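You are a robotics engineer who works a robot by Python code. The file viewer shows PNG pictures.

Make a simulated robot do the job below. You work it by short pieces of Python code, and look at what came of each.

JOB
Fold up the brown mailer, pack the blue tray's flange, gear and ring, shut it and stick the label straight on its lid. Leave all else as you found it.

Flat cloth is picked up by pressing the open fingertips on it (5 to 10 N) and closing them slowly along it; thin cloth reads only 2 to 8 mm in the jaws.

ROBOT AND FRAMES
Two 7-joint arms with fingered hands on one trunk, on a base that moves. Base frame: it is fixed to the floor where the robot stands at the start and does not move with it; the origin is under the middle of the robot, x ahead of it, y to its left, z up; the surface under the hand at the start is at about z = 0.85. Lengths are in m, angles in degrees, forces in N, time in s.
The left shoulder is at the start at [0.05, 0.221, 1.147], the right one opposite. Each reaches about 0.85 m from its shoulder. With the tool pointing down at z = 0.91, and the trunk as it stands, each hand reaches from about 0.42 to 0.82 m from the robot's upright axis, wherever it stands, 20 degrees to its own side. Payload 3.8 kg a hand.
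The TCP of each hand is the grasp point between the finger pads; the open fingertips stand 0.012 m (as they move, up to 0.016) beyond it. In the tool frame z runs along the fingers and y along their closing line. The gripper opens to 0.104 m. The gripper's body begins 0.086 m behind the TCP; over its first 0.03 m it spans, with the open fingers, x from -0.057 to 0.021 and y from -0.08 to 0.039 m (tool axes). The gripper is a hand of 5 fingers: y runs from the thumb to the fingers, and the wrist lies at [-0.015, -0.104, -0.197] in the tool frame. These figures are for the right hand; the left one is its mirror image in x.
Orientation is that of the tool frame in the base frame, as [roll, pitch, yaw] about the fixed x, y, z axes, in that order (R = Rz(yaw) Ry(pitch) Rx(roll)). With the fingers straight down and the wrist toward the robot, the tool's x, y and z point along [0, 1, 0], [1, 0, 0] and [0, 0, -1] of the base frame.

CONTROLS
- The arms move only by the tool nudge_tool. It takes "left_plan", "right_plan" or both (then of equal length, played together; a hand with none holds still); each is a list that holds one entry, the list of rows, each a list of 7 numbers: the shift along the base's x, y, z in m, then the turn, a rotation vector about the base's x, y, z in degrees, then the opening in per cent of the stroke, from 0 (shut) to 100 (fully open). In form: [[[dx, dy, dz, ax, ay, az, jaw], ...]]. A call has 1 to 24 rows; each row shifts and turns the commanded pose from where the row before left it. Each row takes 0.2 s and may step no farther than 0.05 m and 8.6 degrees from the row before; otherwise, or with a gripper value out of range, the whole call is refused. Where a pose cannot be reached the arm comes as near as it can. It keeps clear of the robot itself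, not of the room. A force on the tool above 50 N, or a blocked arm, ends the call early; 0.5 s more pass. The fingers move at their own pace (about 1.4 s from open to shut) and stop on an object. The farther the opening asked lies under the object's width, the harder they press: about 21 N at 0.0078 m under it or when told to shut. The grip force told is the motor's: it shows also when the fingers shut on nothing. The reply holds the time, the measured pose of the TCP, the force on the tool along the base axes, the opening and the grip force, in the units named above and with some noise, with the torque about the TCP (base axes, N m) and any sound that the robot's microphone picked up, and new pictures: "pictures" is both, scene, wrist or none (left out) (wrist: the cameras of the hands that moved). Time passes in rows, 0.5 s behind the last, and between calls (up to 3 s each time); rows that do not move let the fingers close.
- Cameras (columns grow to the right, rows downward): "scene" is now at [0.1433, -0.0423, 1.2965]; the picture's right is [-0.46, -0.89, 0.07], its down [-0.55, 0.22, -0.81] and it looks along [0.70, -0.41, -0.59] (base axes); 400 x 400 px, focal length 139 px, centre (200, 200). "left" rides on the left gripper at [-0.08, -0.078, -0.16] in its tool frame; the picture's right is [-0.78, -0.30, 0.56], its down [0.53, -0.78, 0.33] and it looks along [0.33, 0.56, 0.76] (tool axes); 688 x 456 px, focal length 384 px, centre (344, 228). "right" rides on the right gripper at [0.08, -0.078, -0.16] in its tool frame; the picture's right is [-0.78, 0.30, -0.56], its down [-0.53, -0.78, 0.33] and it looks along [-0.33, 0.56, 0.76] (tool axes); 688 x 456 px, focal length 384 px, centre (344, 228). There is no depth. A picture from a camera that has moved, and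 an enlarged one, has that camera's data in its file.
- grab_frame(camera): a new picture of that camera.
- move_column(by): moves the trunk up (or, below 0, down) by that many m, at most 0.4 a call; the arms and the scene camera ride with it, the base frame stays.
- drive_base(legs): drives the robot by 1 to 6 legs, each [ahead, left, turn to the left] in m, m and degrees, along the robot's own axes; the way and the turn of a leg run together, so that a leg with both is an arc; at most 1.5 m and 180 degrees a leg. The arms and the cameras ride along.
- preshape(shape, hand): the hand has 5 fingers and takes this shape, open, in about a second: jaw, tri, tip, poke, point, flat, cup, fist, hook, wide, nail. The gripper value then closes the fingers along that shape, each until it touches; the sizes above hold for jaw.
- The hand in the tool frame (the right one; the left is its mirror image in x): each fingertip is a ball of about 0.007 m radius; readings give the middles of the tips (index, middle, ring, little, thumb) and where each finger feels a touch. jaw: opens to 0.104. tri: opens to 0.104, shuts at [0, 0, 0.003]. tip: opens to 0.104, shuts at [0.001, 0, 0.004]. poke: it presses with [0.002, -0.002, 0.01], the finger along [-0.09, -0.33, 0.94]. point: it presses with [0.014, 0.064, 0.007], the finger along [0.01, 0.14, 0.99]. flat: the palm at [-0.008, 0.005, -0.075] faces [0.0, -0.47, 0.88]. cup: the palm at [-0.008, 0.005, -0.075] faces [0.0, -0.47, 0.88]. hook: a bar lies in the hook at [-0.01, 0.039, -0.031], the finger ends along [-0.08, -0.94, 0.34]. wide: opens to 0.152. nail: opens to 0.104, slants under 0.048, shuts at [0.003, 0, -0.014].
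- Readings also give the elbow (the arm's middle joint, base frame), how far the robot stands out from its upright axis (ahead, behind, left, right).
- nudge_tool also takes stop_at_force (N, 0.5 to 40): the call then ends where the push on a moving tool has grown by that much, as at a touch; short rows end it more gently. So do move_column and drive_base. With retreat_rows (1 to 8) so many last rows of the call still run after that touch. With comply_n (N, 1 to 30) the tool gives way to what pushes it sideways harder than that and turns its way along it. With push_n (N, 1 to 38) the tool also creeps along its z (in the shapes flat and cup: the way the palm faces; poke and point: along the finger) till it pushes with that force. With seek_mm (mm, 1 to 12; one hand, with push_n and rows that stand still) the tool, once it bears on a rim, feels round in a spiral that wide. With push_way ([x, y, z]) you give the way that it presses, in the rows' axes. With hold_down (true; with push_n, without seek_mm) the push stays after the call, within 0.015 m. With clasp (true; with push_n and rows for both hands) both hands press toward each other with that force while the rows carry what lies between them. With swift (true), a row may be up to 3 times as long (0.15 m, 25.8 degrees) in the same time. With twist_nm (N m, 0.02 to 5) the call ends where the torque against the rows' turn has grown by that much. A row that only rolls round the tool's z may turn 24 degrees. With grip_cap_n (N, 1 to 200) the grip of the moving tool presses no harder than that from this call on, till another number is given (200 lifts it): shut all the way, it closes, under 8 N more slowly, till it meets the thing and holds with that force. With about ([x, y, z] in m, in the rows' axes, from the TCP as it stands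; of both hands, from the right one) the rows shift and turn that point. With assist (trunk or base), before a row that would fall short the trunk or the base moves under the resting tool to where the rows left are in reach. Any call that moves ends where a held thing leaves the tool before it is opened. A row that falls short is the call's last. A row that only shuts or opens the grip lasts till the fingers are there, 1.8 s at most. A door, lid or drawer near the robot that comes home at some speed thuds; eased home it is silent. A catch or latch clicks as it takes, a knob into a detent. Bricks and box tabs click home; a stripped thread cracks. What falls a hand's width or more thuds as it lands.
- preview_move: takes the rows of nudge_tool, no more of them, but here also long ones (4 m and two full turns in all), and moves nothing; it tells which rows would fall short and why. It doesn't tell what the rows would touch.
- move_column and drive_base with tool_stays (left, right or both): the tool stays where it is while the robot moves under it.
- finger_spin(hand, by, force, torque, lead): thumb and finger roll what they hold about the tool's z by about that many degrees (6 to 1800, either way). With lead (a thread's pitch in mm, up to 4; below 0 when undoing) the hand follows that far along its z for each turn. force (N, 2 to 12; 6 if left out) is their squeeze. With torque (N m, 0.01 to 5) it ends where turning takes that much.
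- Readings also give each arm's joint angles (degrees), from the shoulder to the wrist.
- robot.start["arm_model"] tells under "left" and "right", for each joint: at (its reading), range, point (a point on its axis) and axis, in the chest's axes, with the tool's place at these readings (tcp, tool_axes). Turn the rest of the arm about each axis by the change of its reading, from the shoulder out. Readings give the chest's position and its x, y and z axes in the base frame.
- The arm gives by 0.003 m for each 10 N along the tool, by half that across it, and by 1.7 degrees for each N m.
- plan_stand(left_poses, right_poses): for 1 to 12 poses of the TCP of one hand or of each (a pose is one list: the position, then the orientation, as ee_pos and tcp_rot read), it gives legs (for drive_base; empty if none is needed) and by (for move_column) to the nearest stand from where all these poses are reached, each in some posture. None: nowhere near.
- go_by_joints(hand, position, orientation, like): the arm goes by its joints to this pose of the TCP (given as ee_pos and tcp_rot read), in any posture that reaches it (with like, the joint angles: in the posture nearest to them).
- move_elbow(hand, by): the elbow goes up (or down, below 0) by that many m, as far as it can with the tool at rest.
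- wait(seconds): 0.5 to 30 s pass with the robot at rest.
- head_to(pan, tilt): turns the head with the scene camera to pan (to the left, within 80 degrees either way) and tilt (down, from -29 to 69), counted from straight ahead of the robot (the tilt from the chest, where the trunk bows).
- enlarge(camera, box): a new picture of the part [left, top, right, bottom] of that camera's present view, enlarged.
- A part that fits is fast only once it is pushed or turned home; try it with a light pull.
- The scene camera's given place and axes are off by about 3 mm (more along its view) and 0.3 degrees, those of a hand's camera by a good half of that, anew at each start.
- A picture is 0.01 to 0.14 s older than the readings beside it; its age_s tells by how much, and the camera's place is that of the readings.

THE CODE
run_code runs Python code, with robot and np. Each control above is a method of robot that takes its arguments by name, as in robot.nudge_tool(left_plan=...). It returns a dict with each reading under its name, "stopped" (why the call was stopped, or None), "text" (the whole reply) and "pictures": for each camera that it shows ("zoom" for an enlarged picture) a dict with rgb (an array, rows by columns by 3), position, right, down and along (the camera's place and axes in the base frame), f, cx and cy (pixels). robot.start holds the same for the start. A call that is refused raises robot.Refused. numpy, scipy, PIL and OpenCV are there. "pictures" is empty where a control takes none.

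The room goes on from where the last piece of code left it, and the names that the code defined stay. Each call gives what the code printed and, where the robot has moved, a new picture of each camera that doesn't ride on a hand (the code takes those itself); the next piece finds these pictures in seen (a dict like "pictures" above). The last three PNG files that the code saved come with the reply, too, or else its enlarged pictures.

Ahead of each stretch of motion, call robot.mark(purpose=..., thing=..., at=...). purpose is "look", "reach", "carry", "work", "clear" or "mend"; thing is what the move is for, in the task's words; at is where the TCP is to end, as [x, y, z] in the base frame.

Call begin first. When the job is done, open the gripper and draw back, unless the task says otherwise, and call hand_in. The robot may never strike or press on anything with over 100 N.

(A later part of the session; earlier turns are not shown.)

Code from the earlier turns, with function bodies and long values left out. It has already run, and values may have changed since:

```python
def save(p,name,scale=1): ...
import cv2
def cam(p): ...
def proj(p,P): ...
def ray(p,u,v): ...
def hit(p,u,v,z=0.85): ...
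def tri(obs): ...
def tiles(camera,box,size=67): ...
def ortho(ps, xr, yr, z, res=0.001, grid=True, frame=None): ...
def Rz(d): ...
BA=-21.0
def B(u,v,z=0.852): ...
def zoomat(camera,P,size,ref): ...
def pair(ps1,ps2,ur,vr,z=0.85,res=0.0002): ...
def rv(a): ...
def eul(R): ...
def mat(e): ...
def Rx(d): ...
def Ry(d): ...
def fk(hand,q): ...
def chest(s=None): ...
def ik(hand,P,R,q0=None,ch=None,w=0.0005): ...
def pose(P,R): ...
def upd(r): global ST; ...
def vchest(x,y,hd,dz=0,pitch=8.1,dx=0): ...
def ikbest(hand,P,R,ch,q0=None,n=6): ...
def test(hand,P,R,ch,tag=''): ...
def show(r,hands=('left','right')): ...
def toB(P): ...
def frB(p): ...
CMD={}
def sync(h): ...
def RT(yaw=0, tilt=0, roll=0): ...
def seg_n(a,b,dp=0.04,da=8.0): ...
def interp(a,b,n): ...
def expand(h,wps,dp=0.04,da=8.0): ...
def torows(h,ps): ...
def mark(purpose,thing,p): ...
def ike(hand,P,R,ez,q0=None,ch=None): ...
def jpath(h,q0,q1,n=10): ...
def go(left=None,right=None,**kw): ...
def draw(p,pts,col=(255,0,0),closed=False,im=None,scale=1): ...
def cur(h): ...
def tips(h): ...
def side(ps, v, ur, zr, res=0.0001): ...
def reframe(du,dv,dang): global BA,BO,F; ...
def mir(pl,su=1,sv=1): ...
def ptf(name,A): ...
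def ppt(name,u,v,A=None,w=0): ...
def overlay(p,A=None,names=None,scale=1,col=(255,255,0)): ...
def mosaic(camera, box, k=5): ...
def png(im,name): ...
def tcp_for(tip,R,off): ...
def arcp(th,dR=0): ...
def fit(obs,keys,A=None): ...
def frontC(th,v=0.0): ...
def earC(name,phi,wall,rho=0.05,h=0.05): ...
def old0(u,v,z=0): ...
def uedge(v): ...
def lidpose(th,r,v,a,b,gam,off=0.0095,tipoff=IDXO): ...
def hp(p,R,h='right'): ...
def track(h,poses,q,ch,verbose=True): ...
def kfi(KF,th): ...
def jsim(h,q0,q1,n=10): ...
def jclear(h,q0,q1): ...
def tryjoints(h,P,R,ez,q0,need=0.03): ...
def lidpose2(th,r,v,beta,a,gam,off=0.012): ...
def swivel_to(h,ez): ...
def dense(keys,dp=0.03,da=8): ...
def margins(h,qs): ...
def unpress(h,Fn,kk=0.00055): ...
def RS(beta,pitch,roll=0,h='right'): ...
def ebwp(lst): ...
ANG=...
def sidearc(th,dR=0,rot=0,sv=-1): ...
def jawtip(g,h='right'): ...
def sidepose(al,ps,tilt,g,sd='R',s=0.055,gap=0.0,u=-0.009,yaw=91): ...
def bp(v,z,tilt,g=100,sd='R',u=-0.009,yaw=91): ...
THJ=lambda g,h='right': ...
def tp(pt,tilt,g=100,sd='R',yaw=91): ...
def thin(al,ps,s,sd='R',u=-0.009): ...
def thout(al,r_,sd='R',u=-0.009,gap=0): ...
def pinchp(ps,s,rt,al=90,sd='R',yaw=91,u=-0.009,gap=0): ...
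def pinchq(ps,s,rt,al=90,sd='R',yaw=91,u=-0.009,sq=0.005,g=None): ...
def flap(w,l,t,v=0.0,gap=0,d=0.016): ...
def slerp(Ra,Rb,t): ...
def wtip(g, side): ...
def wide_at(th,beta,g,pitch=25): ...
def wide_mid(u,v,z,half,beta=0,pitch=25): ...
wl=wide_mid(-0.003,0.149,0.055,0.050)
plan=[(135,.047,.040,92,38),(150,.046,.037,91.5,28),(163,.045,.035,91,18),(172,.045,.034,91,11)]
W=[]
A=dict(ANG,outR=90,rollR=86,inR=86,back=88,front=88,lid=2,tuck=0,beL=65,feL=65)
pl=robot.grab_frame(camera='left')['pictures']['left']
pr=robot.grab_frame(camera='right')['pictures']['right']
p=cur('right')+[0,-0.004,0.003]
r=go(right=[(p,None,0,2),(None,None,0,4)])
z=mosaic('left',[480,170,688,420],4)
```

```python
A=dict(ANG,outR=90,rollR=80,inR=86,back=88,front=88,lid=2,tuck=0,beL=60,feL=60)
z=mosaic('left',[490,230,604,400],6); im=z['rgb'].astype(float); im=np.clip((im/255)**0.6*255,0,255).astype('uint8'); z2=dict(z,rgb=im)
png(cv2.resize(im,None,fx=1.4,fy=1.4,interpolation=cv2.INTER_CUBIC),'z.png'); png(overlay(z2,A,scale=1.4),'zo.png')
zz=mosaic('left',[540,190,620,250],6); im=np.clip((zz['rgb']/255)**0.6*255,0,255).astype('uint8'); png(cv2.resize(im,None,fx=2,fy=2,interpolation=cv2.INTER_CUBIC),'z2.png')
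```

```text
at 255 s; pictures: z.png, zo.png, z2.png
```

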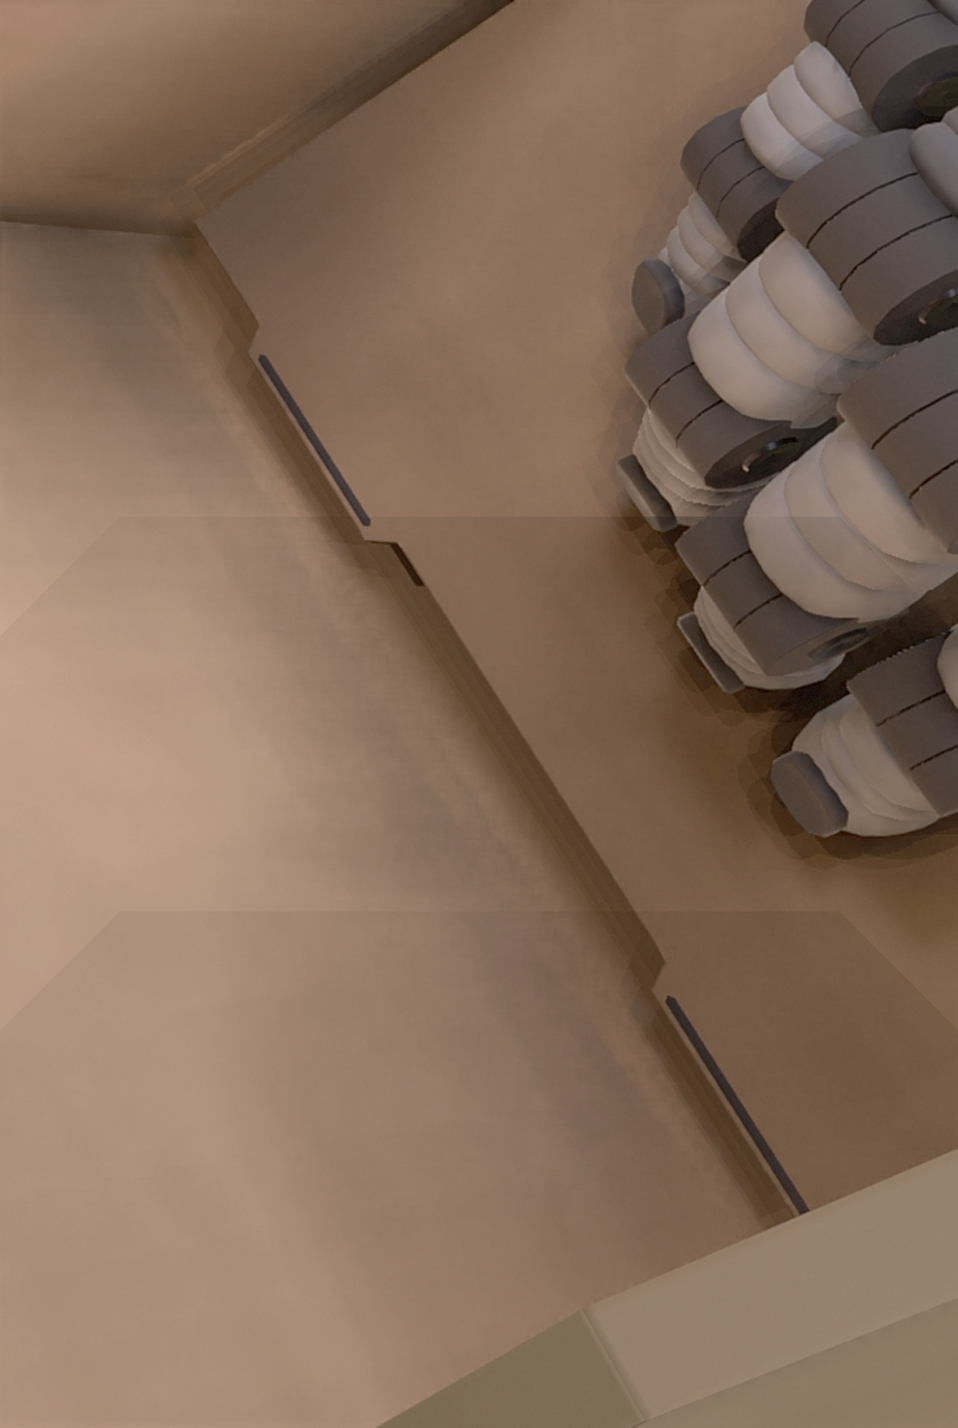

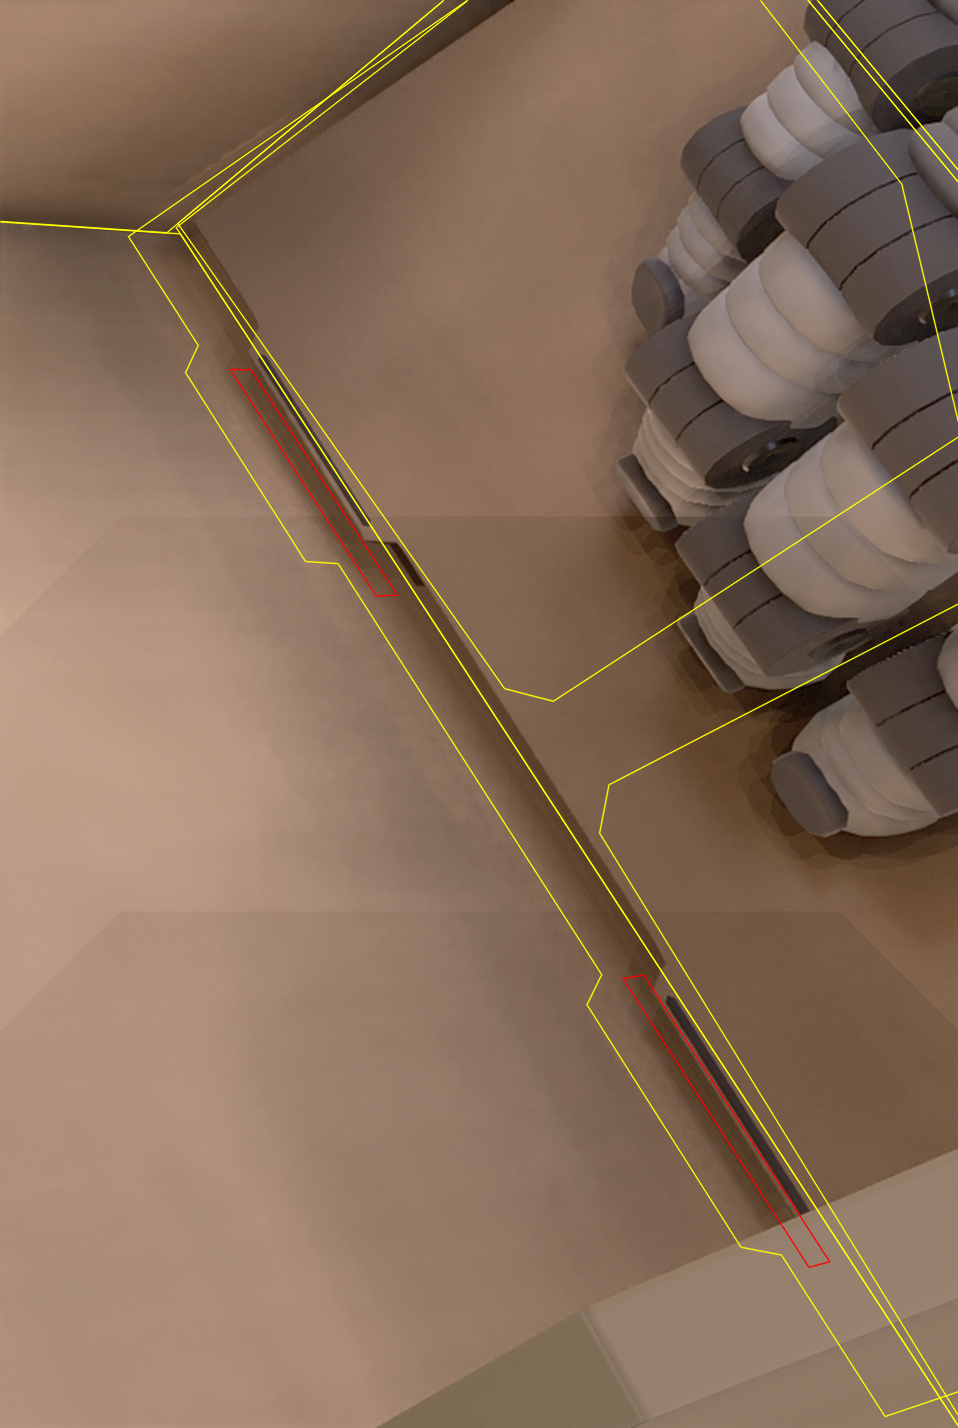

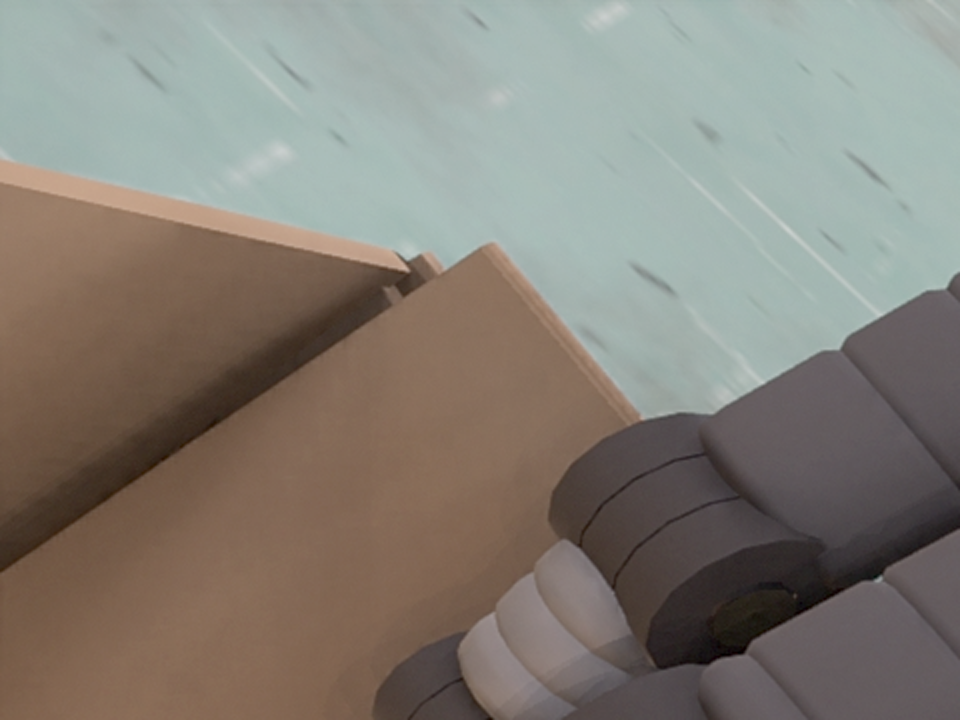

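```python
mark('work','right inner wall of the mailer',cur('right')+[0,0,-0.008])
r=go(right=[(None,None,0,12)],push_n=36,push_way=[0,0,-1])
z=mosaic('left',[480,170,688,420],4); png(np.clip((z['rgb']/255)**0.7*255,0,255).astype('uint8'),'z.png')
```

```text
t 257.4 stopped: None
  >> right joints allow a turn about the tool's z of: [170.0, -150.0]
  >> stops so far: 1
right box [-0.0145 -0.1193  0.0113] F(box) [ -1.2 -10.5  25.9] w 0.0178 g 21.2 jaw q [24.0, 51.4, -33.4, 103.9, 86.1, -63.5, -54.1] elb [-0.25 -0.45  0.21]
    right_mean force [-6.08, -6.16, 20.46]
    right_touch [[0.007, 0.0098, 0.0046], [-0.0099, 0.0066, 0.0013], [-0.0268, 0.0061, -0.0019], None, [0.001, -0.0013, -0.0004]]
    right joints allow a turn about the tool's z of [170.0, -150.0]
    idx [-0.0204 -0.1072  0.0097] thumb [-0.016  -0.1261  0.011 ]
    right cmd-meas mm [0. 0. 0.] deg 0.0
at 257 s; pictures: scene, z.png
```

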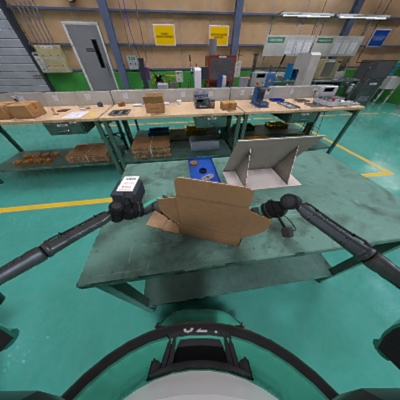

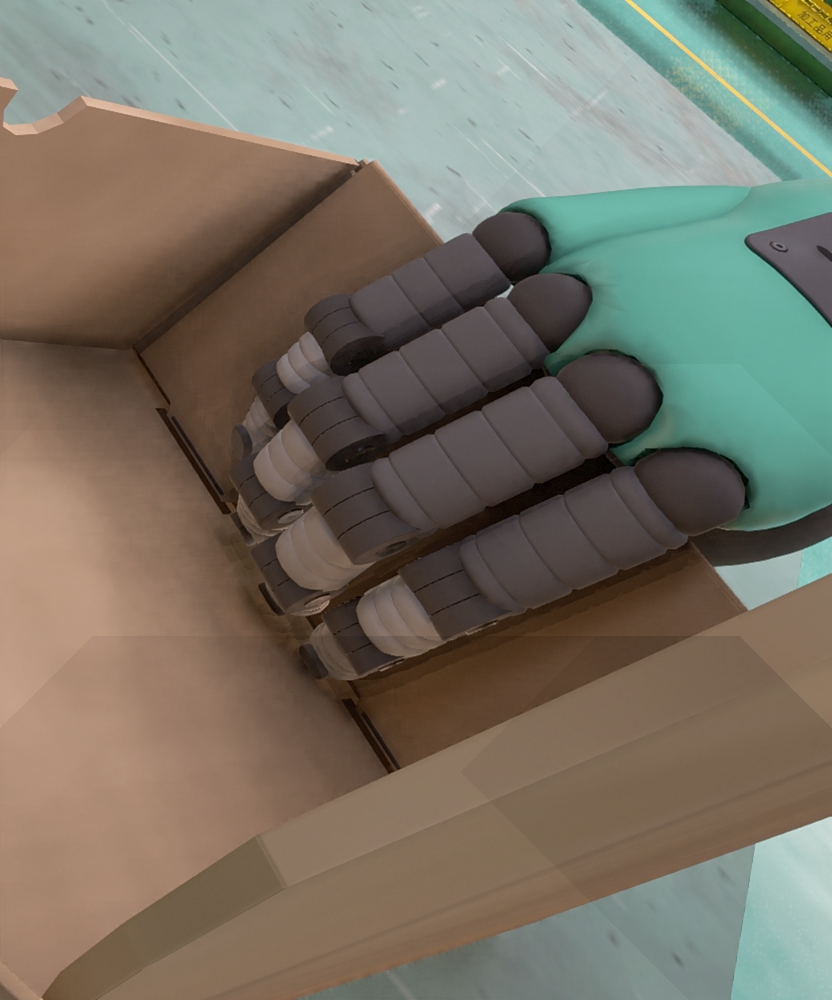

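```python
print(r['text']); print([k for k in r if k not in('text','pictures')])
z=mosaic('left',[490,230,604,400],6); im=np.clip((z['rgb']/255)**0.55*255,0,255).astype('uint8')
png(cv2.resize(im,None,fx=1.4,fy=1.4,interpolation=cv2.INTER_CUBIC),'z.png')
zz=mosaic('left',[540,190,620,250],6); im=np.clip((zz['rgb']/255)**0.6*255,0,255).astype('uint8'); png(cv2.resize(im,None,fx=2,fy=2,interpolation=cv2.INTER_CUBIC),'z2.png')
pr=robot.grab_frame(camera='right')['pictures']['right']; png(overlay(pr,dict(A,rollR=90,inR=90),scale=1.5),'r.png')
```

```text
time: 257.4
left_ee_pos: [0.6009, -0.0532, 0.9059]
left_tcp_rot: [179.6, 65.2, 56.0]
left_contact_force: [1.8, 1.9, -0.4]
left_mean force: [1.44, 1.55, -0.53]
left_wrist_torque: [0.04, 0.04, 0.01]
left_grip_width: 0.0926
left_grasp_force: 4.9
left_shape: wide
left_fingertips: [[-0.0046, 0.0472, 0.0057], [0.0116, 0.0471, 0.0043], [0.0282, 0.0462, -0.0002], [0.0427, 0.0469, -0.0146], [-0.0001, -0.0478, 0.0055]]
left_touch: [[-0.0066, 0.0449, 0.0101], -, -, -, [-0.0018, -0.0437, 0.0102]]
left_joint angles: [35.0, 51.3, -53.2, 88.6, 131.9, -32.3, -10.1]
left_elbow: [0.3976, 0.3866, 1.0692]
right_ee_pos: [0.4395, -0.27, 0.8613]
right_tcp_rot: [174.6, 0.6, 146.9]
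right_contact_force: [-6.9, -8.0, 25.9]
right_mean force: [-6.08, -6.16, 20.46]
right_wrist_torque: [0.1, -0.01, 0.01]
right_grip_width: 0.0178
right_grasp_force: 21.2
right_shape: jaw
right_fingertips: [[0.0057, 0.012, 0.0027], [-0.0104, 0.0118, 0.0023], [-0.027, 0.0124, -0.001], [-0.0433, 0.0145, -0.012], [0.0016, -0.0068, -0.0004]]
right_touch: [[0.007, 0.0098, 0.0046], [-0.0099, 0.0066, 0.0013], [-0.0268, 0.0061, -0.0019], -, [0.001, -0.0013, -0.0004]]
right_joint angles: [24.0, 51.4, -33.4, 103.9, 86.1, -63.5, -54.1]
right_elbow: [0.0594, -0.4174, 1.0563]
right joints allow a turn about the tool's z of: [170.0, -150.0]
trunk travel left (down, up): [-0.303, 0.153]
robot x, y, heading: [0.1065, 0.0377, -20.9]
stands out: [0.574, 0.378, 0.511, 0.519]
chest position: [0.0923, 0.0393, 1.2323]
chest axes: [[0.9312, -0.3593, -0.0608], [0.36, 0.9329, 0.0003], [0.0566, -0.0222, 0.9982]]
head pan, tilt: [-0.1, 42.1]
stops so far: 1
['stopped', 'time', 'left_ee_pos', 'left_tcp_rot', 'left_contact_force', 'left_mean force', 'left_wrist_torque', 'left_grip_width', 'left_grasp_force', 'left_shape', 'left_fingertips', 'left_touch', 'left_joint angles', 'left_elbow', 'right_ee_pos', 'right_tcp_rot', 'right_contact_force', 'right_mean force', 'right_wrist_torque', 'right_grip_width', 'right_grasp_force', 'right_shape', 'right_fingertips', 'right_touch', 'right_joint angles', 'right_elbow', "right joints allow a turn about the tool's z of", 'trunk travel left (down, up)', 'robot x, y, heading', 'stands out', 'chest position', 'chest axes', 'head pan, tilt', 'stops so far']
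at 257 s; pictures: z.png, z2.png, r.png
```

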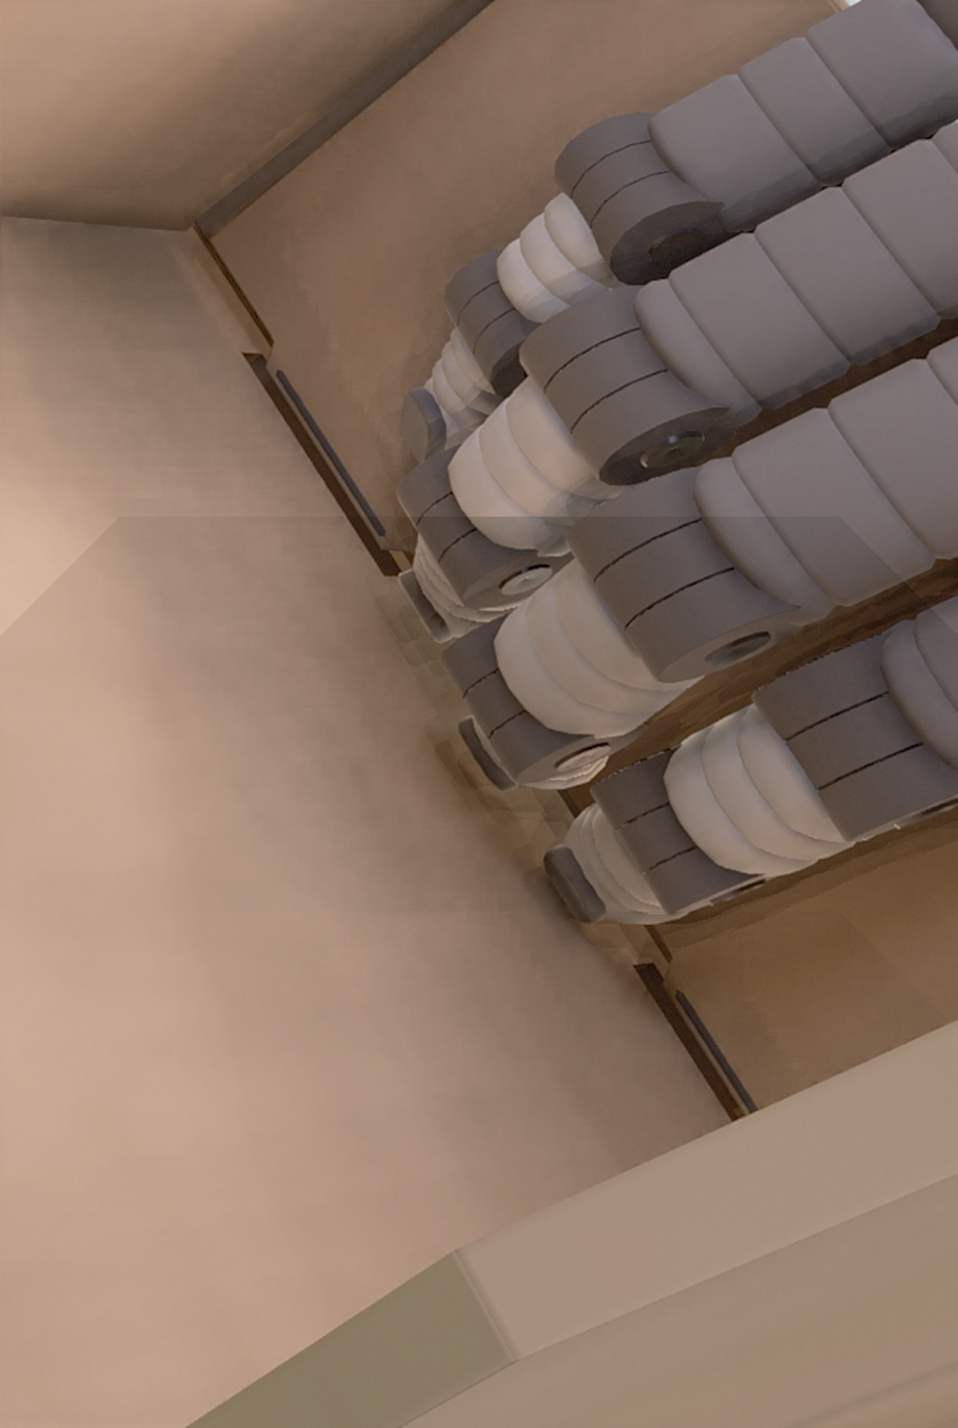

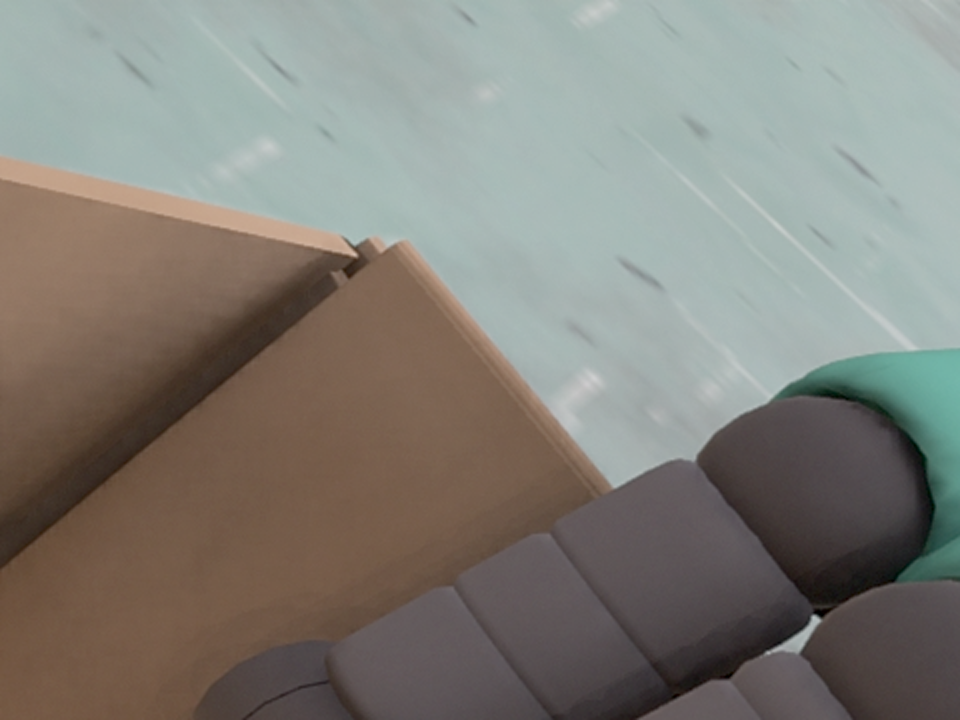

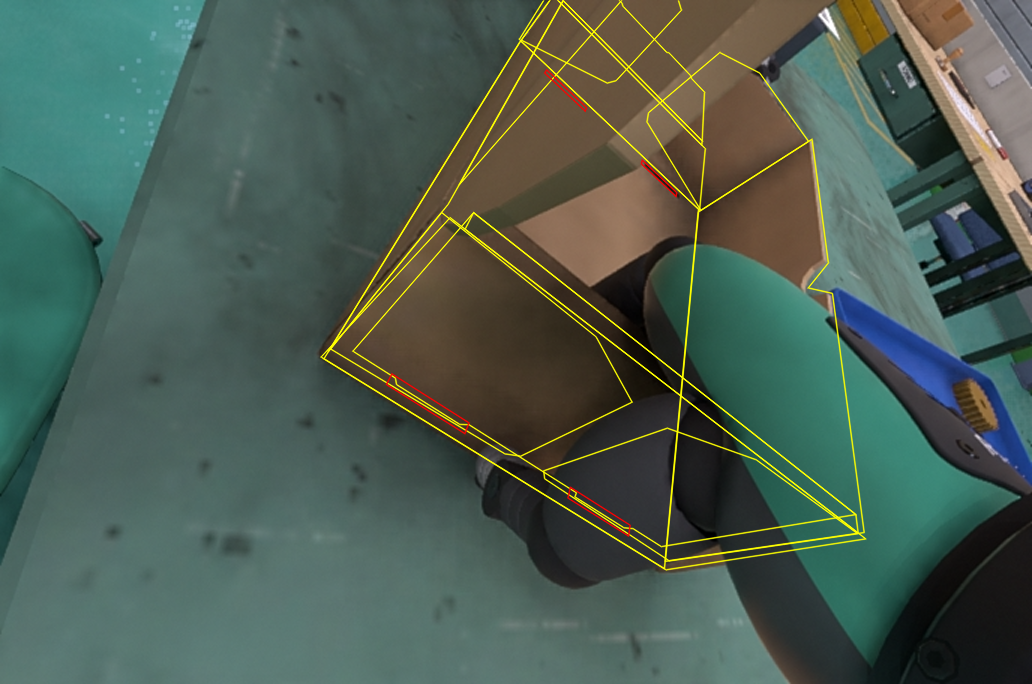

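```python
sync('right'); CMD['right'][2]=0
Rb=Rz(BA).T@CMD['right'][1]; off=np.array([-0.02,0,0.0]); piv=cur('right')+Rb@off
W=[]
for th in (4,8,12,16):
    Rn=Rz(BA)@Ry(th)@Rx(th*0.12)@Rb; W.append((tcp_for(piv+[0,-0.001,0],Rn,off),Rn,0,2))
print([hp(w[0],w[1])[9].round(3) for w in W])
mark('work','right inner wall of the mailer',W[-1][0])
r=go(right=W+[(None,None,0,4)],push_n=34,push_way=[0,0,-1]); print(r['right_wrist_torque'])
z=mosaic('left',[480,170,688,420],4); png(np.clip((z['rgb']/255)**0.7*255,0,255).astype('uint8'),'z.png')
```

```text
[array([-0.084, -0.216,  0.168]), array([-0.073, -0.217,  0.173]), array([-0.061, -0.218,  0.178]), array([-0.05 , -0.219,  0.181])]
t 259.9 stopped: None
  >> right joints allow a turn about the tool's z of: [200.0, -120.0]
  >> stops so far: 1
right box [-0.013  -0.1175  0.0132] F(box) [-7.1 -4.3 34.6] w 0.0157 g 21.4 jaw q [29.7, 46.1, -34.4, 92.7, 93.7, -73.3, -54.9] elb [-0.23 -0.43  0.2 ]
    right_mean force [-8.92, 0.4, 34.5]
    right_touch [[0.0055, 0.0062, 0.003], [-0.0118, 0.0061, 0.0047], [-0.0305, 0.008, 0.0043], None, [0.0016, -0.0028, 0.0017]]
    right joints allow a turn about the tool's z of [200.0, -120.0]
    idx [-0.0185 -0.1067  0.0138] thumb [-0.0153 -0.1254  0.0127]
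    right cmd-meas mm [0. 0. 0.] deg 0.0
[-1.46, -1.74, 0.28]
at 260 s; pictures: scene, z.png
```

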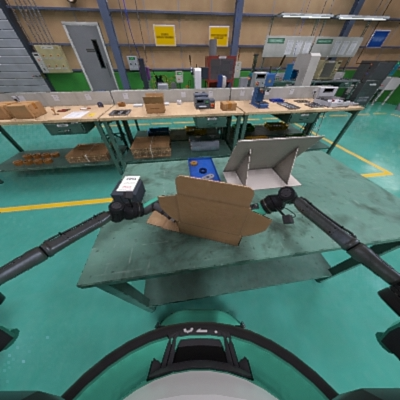

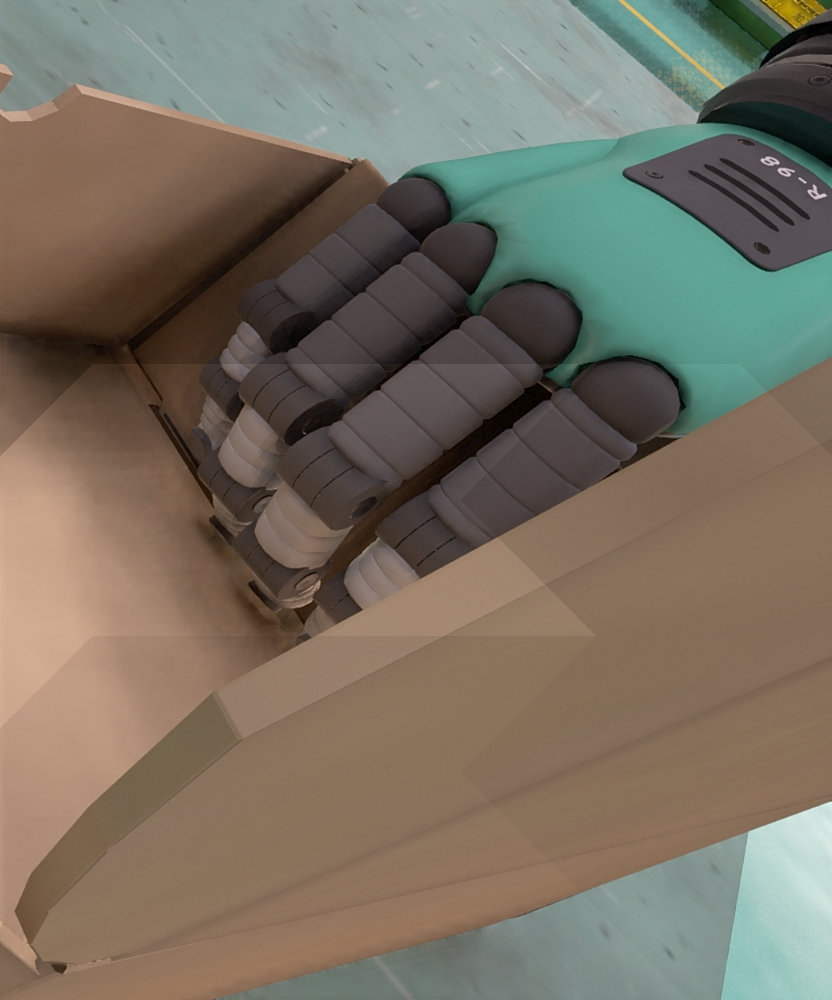

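```python
z=mosaic('left',[495,240,565,320],6); im=np.clip((z['rgb']/255)**0.5*255,0,255).astype('uint8')
png(cv2.resize(im,None,fx=2.4,fy=2.4,interpolation=cv2.INTER_CUBIC),'z.png')
zz=mosaic('left',[540,190,620,250],6); im=np.clip((zz['rgb']/255)**0.6*255,0,255).astype('uint8'); png(cv2.resize(im,None,fx=2,fy=2,interpolation=cv2.INTER_CUBIC),'z2.png')
pl=robot.grab_frame(camera='left')['pictures']['left']; png(overlay(pl,dict(A,rollR=90,inR=90),scale=1.5),'l.png')
```

```text
at 260 s; pictures: z.png, z2.png, l.png
```

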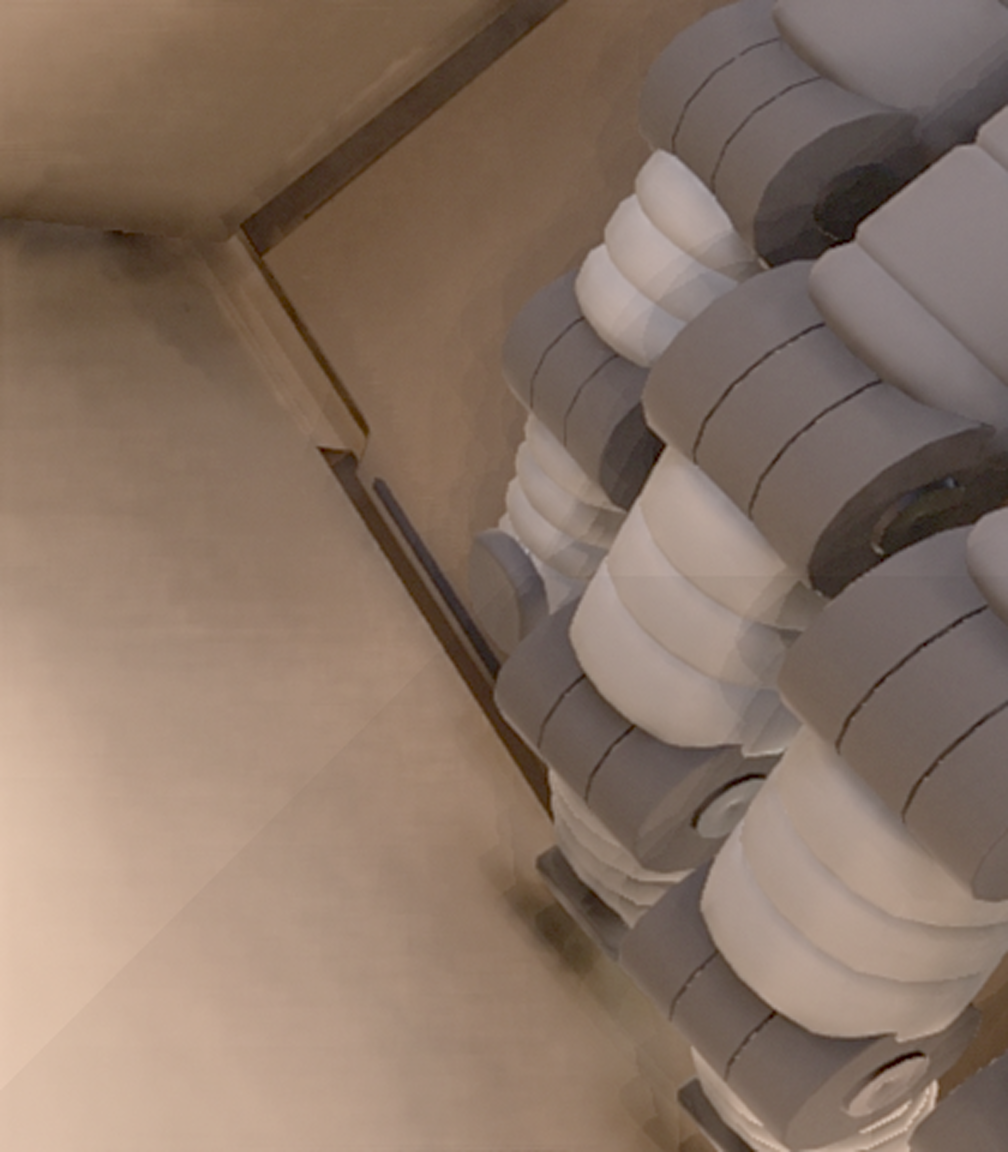

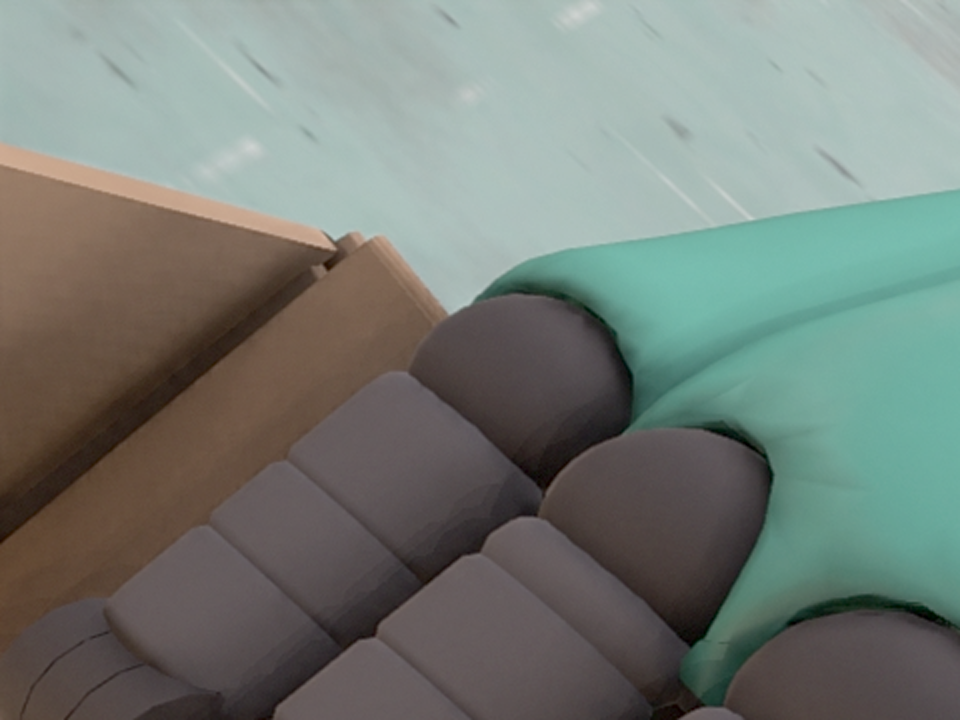

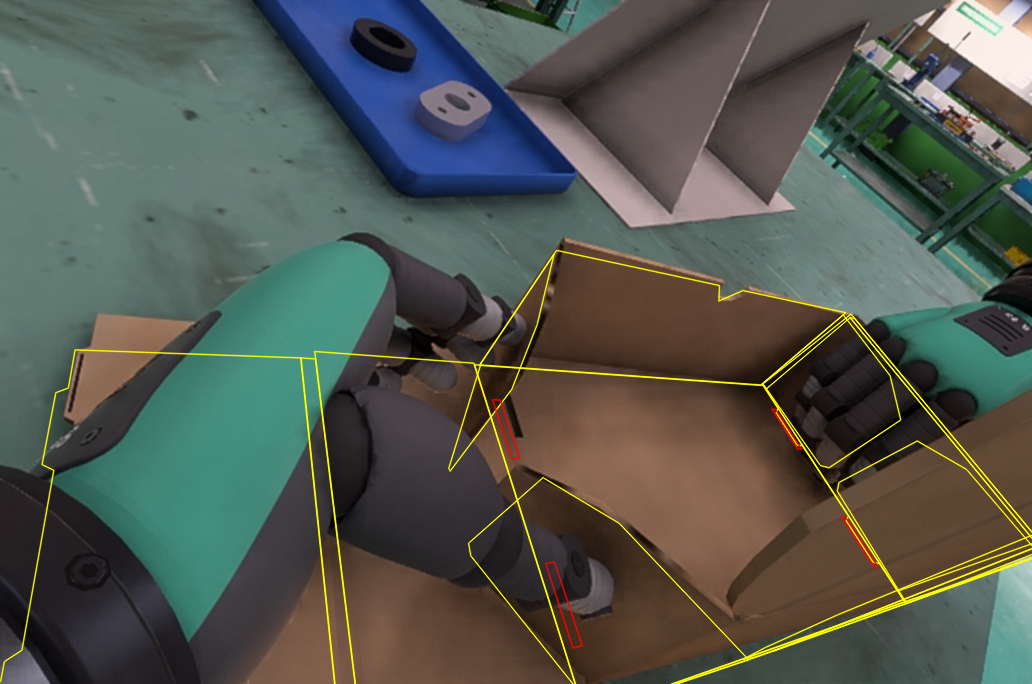

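```python
sync('right')
mark('work','right inner wall of the mailer',cur('right'))
r=go(right=[(None,None,20,1),(None,None,20,6)],push_n=34,push_way=[0,0,-1]); print(r['right_wrist_torque'],r['right_fingertips'])
z=mosaic('left',[495,240,565,320],6); im=np.clip((z['rgb']/255)**0.5*255,0,255).astype('uint8')
png(cv2.resize(im,None,fx=2.4,fy=2.4,interpolation=cv2.INTER_CUBIC),'z.png')
zz=mosaic('left',[540,190,620,250],6); im=np.clip((zz['rgb']/255)**0.6*255,0,255).astype('uint8'); png(cv2.resize(im,None,fx=2,fy=2,interpolation=cv2.INTER_CUBIC),'z2.png')
```

```text
t 262.2 stopped: None
  >> right joints allow a turn about the tool's z of: [200.0, -120.0]
  >> heard: click, click
  >> stops so far: 1
right box [-0.0115 -0.1167  0.0116] F(box) [-5.1 -2.4 31.7] w 0.0206 g 0.1 jaw q [30.1, 45.6, -34.6, 91.9, 93.9, -73.9, -54.4] elb [-0.23 -0.43  0.2 ]
    right_mean force [-5.11, 2.32, 32.02]
    right_touch [None, [-0.0146, 0.0093, 0.0083], [-0.0313, 0.0085, 0.0052], None, [0.0008, -0.0042, 0.001]]
    right joints allow a turn about the tool's z of [200.0, -120.0]
    idx [-0.0175 -0.1045  0.0111] thumb [-0.0126 -0.1276  0.0104]
    right cmd-meas mm [0. 0. 0.] deg 0.0
[-1.23, -1.39, 0.17] [[0.0054, 0.012, 0.0032], [-0.0109, 0.013, -0.0002], [-0.0271, 0.0118, -0.0025], [-0.0428, 0.0159, -0.0118], [0.0011, -0.011, 0.0001]]
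at 262 s; pictures: scene, z.png, z2.png
```

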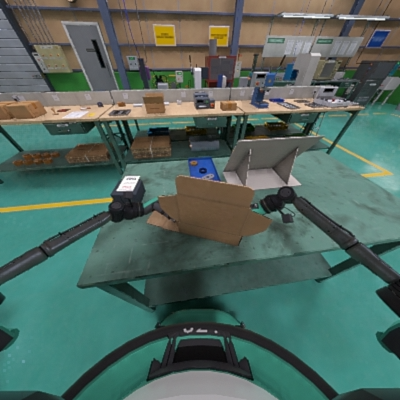

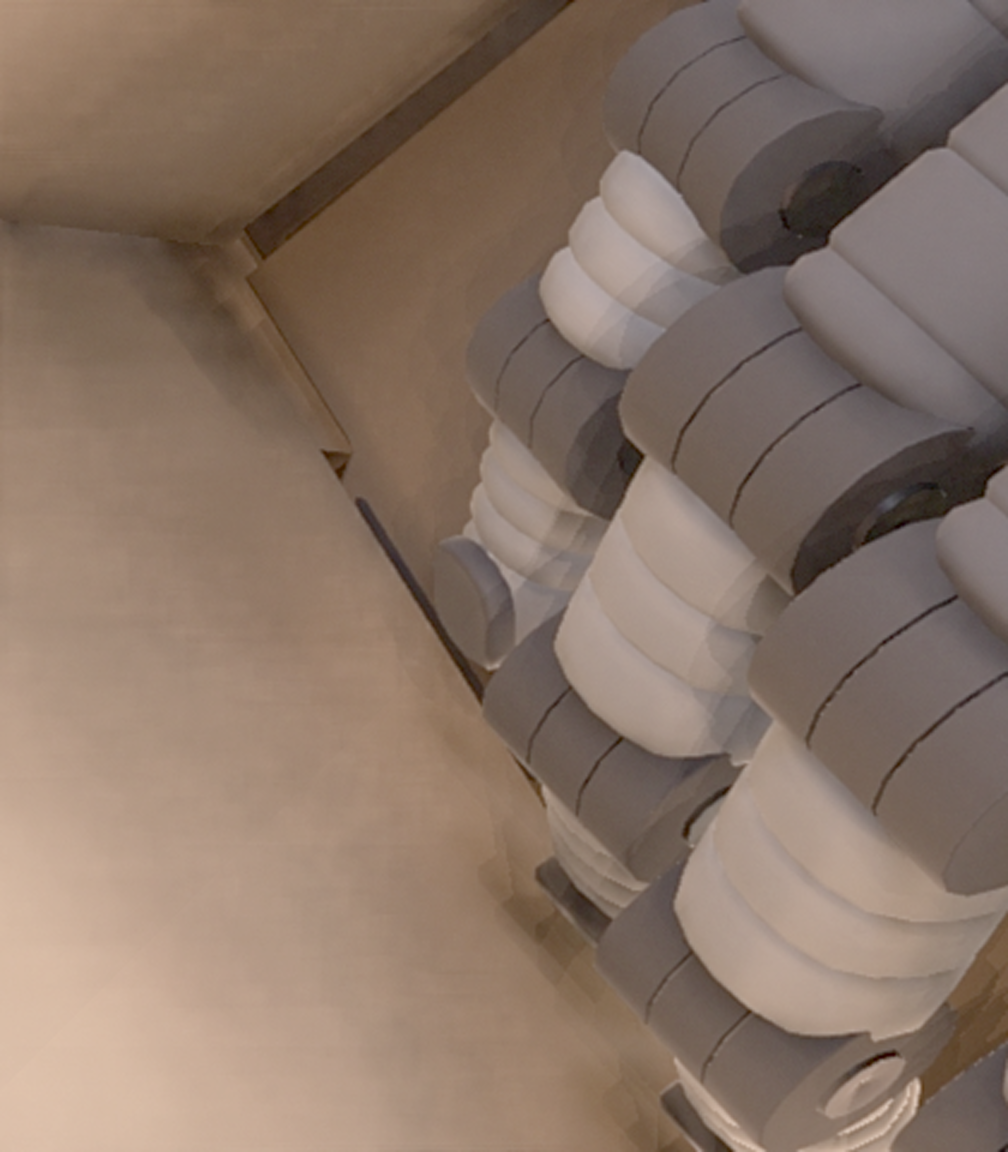

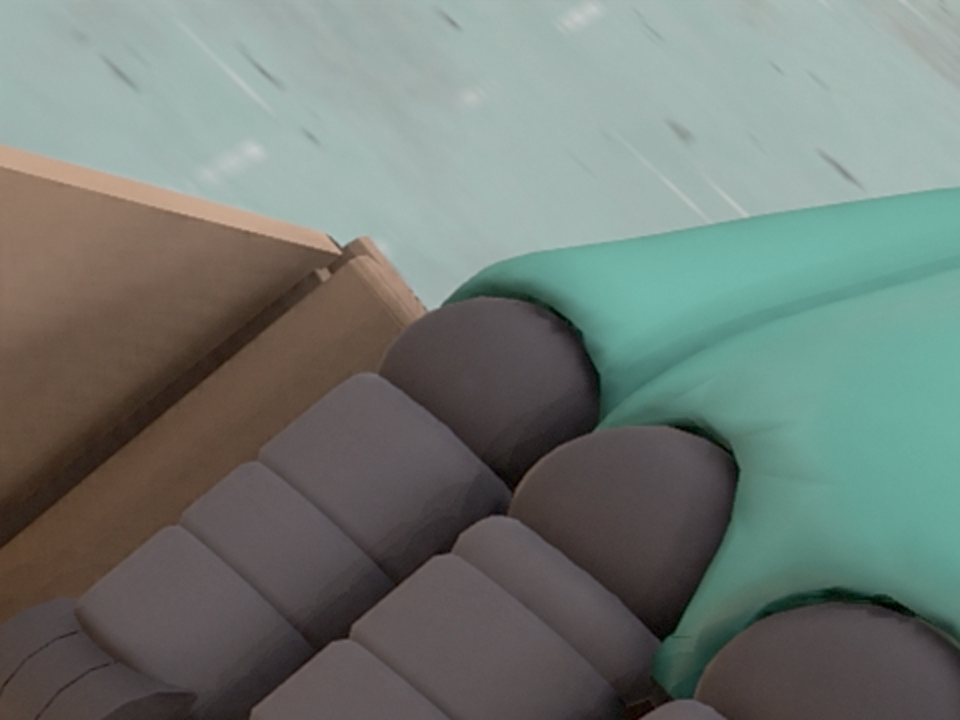

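```python
ANG.update(outR=90,rollR=90,inR=90,front=88,back=88,lid=2,tuck=0,beR=90,feR=90)
A=dict(ANG,beL=55,feL=65,du=0.005,yaw=-2.5)
SM=mosaic('scene',[120,150,300,260],6); png(overlay(SM,A,scale=1.3),'o.png')
pl=robot.grab_frame(camera='left')['pictures']['left']; png(overlay(pl,A,scale=1.5),'l.png')
pr=robot.grab_frame(camera='right')['pictures']['right']; png(overlay(pr,A,scale=1.5),'r.png')
```

```text
at 262 s; pictures: o.png, l.png, r.png
```

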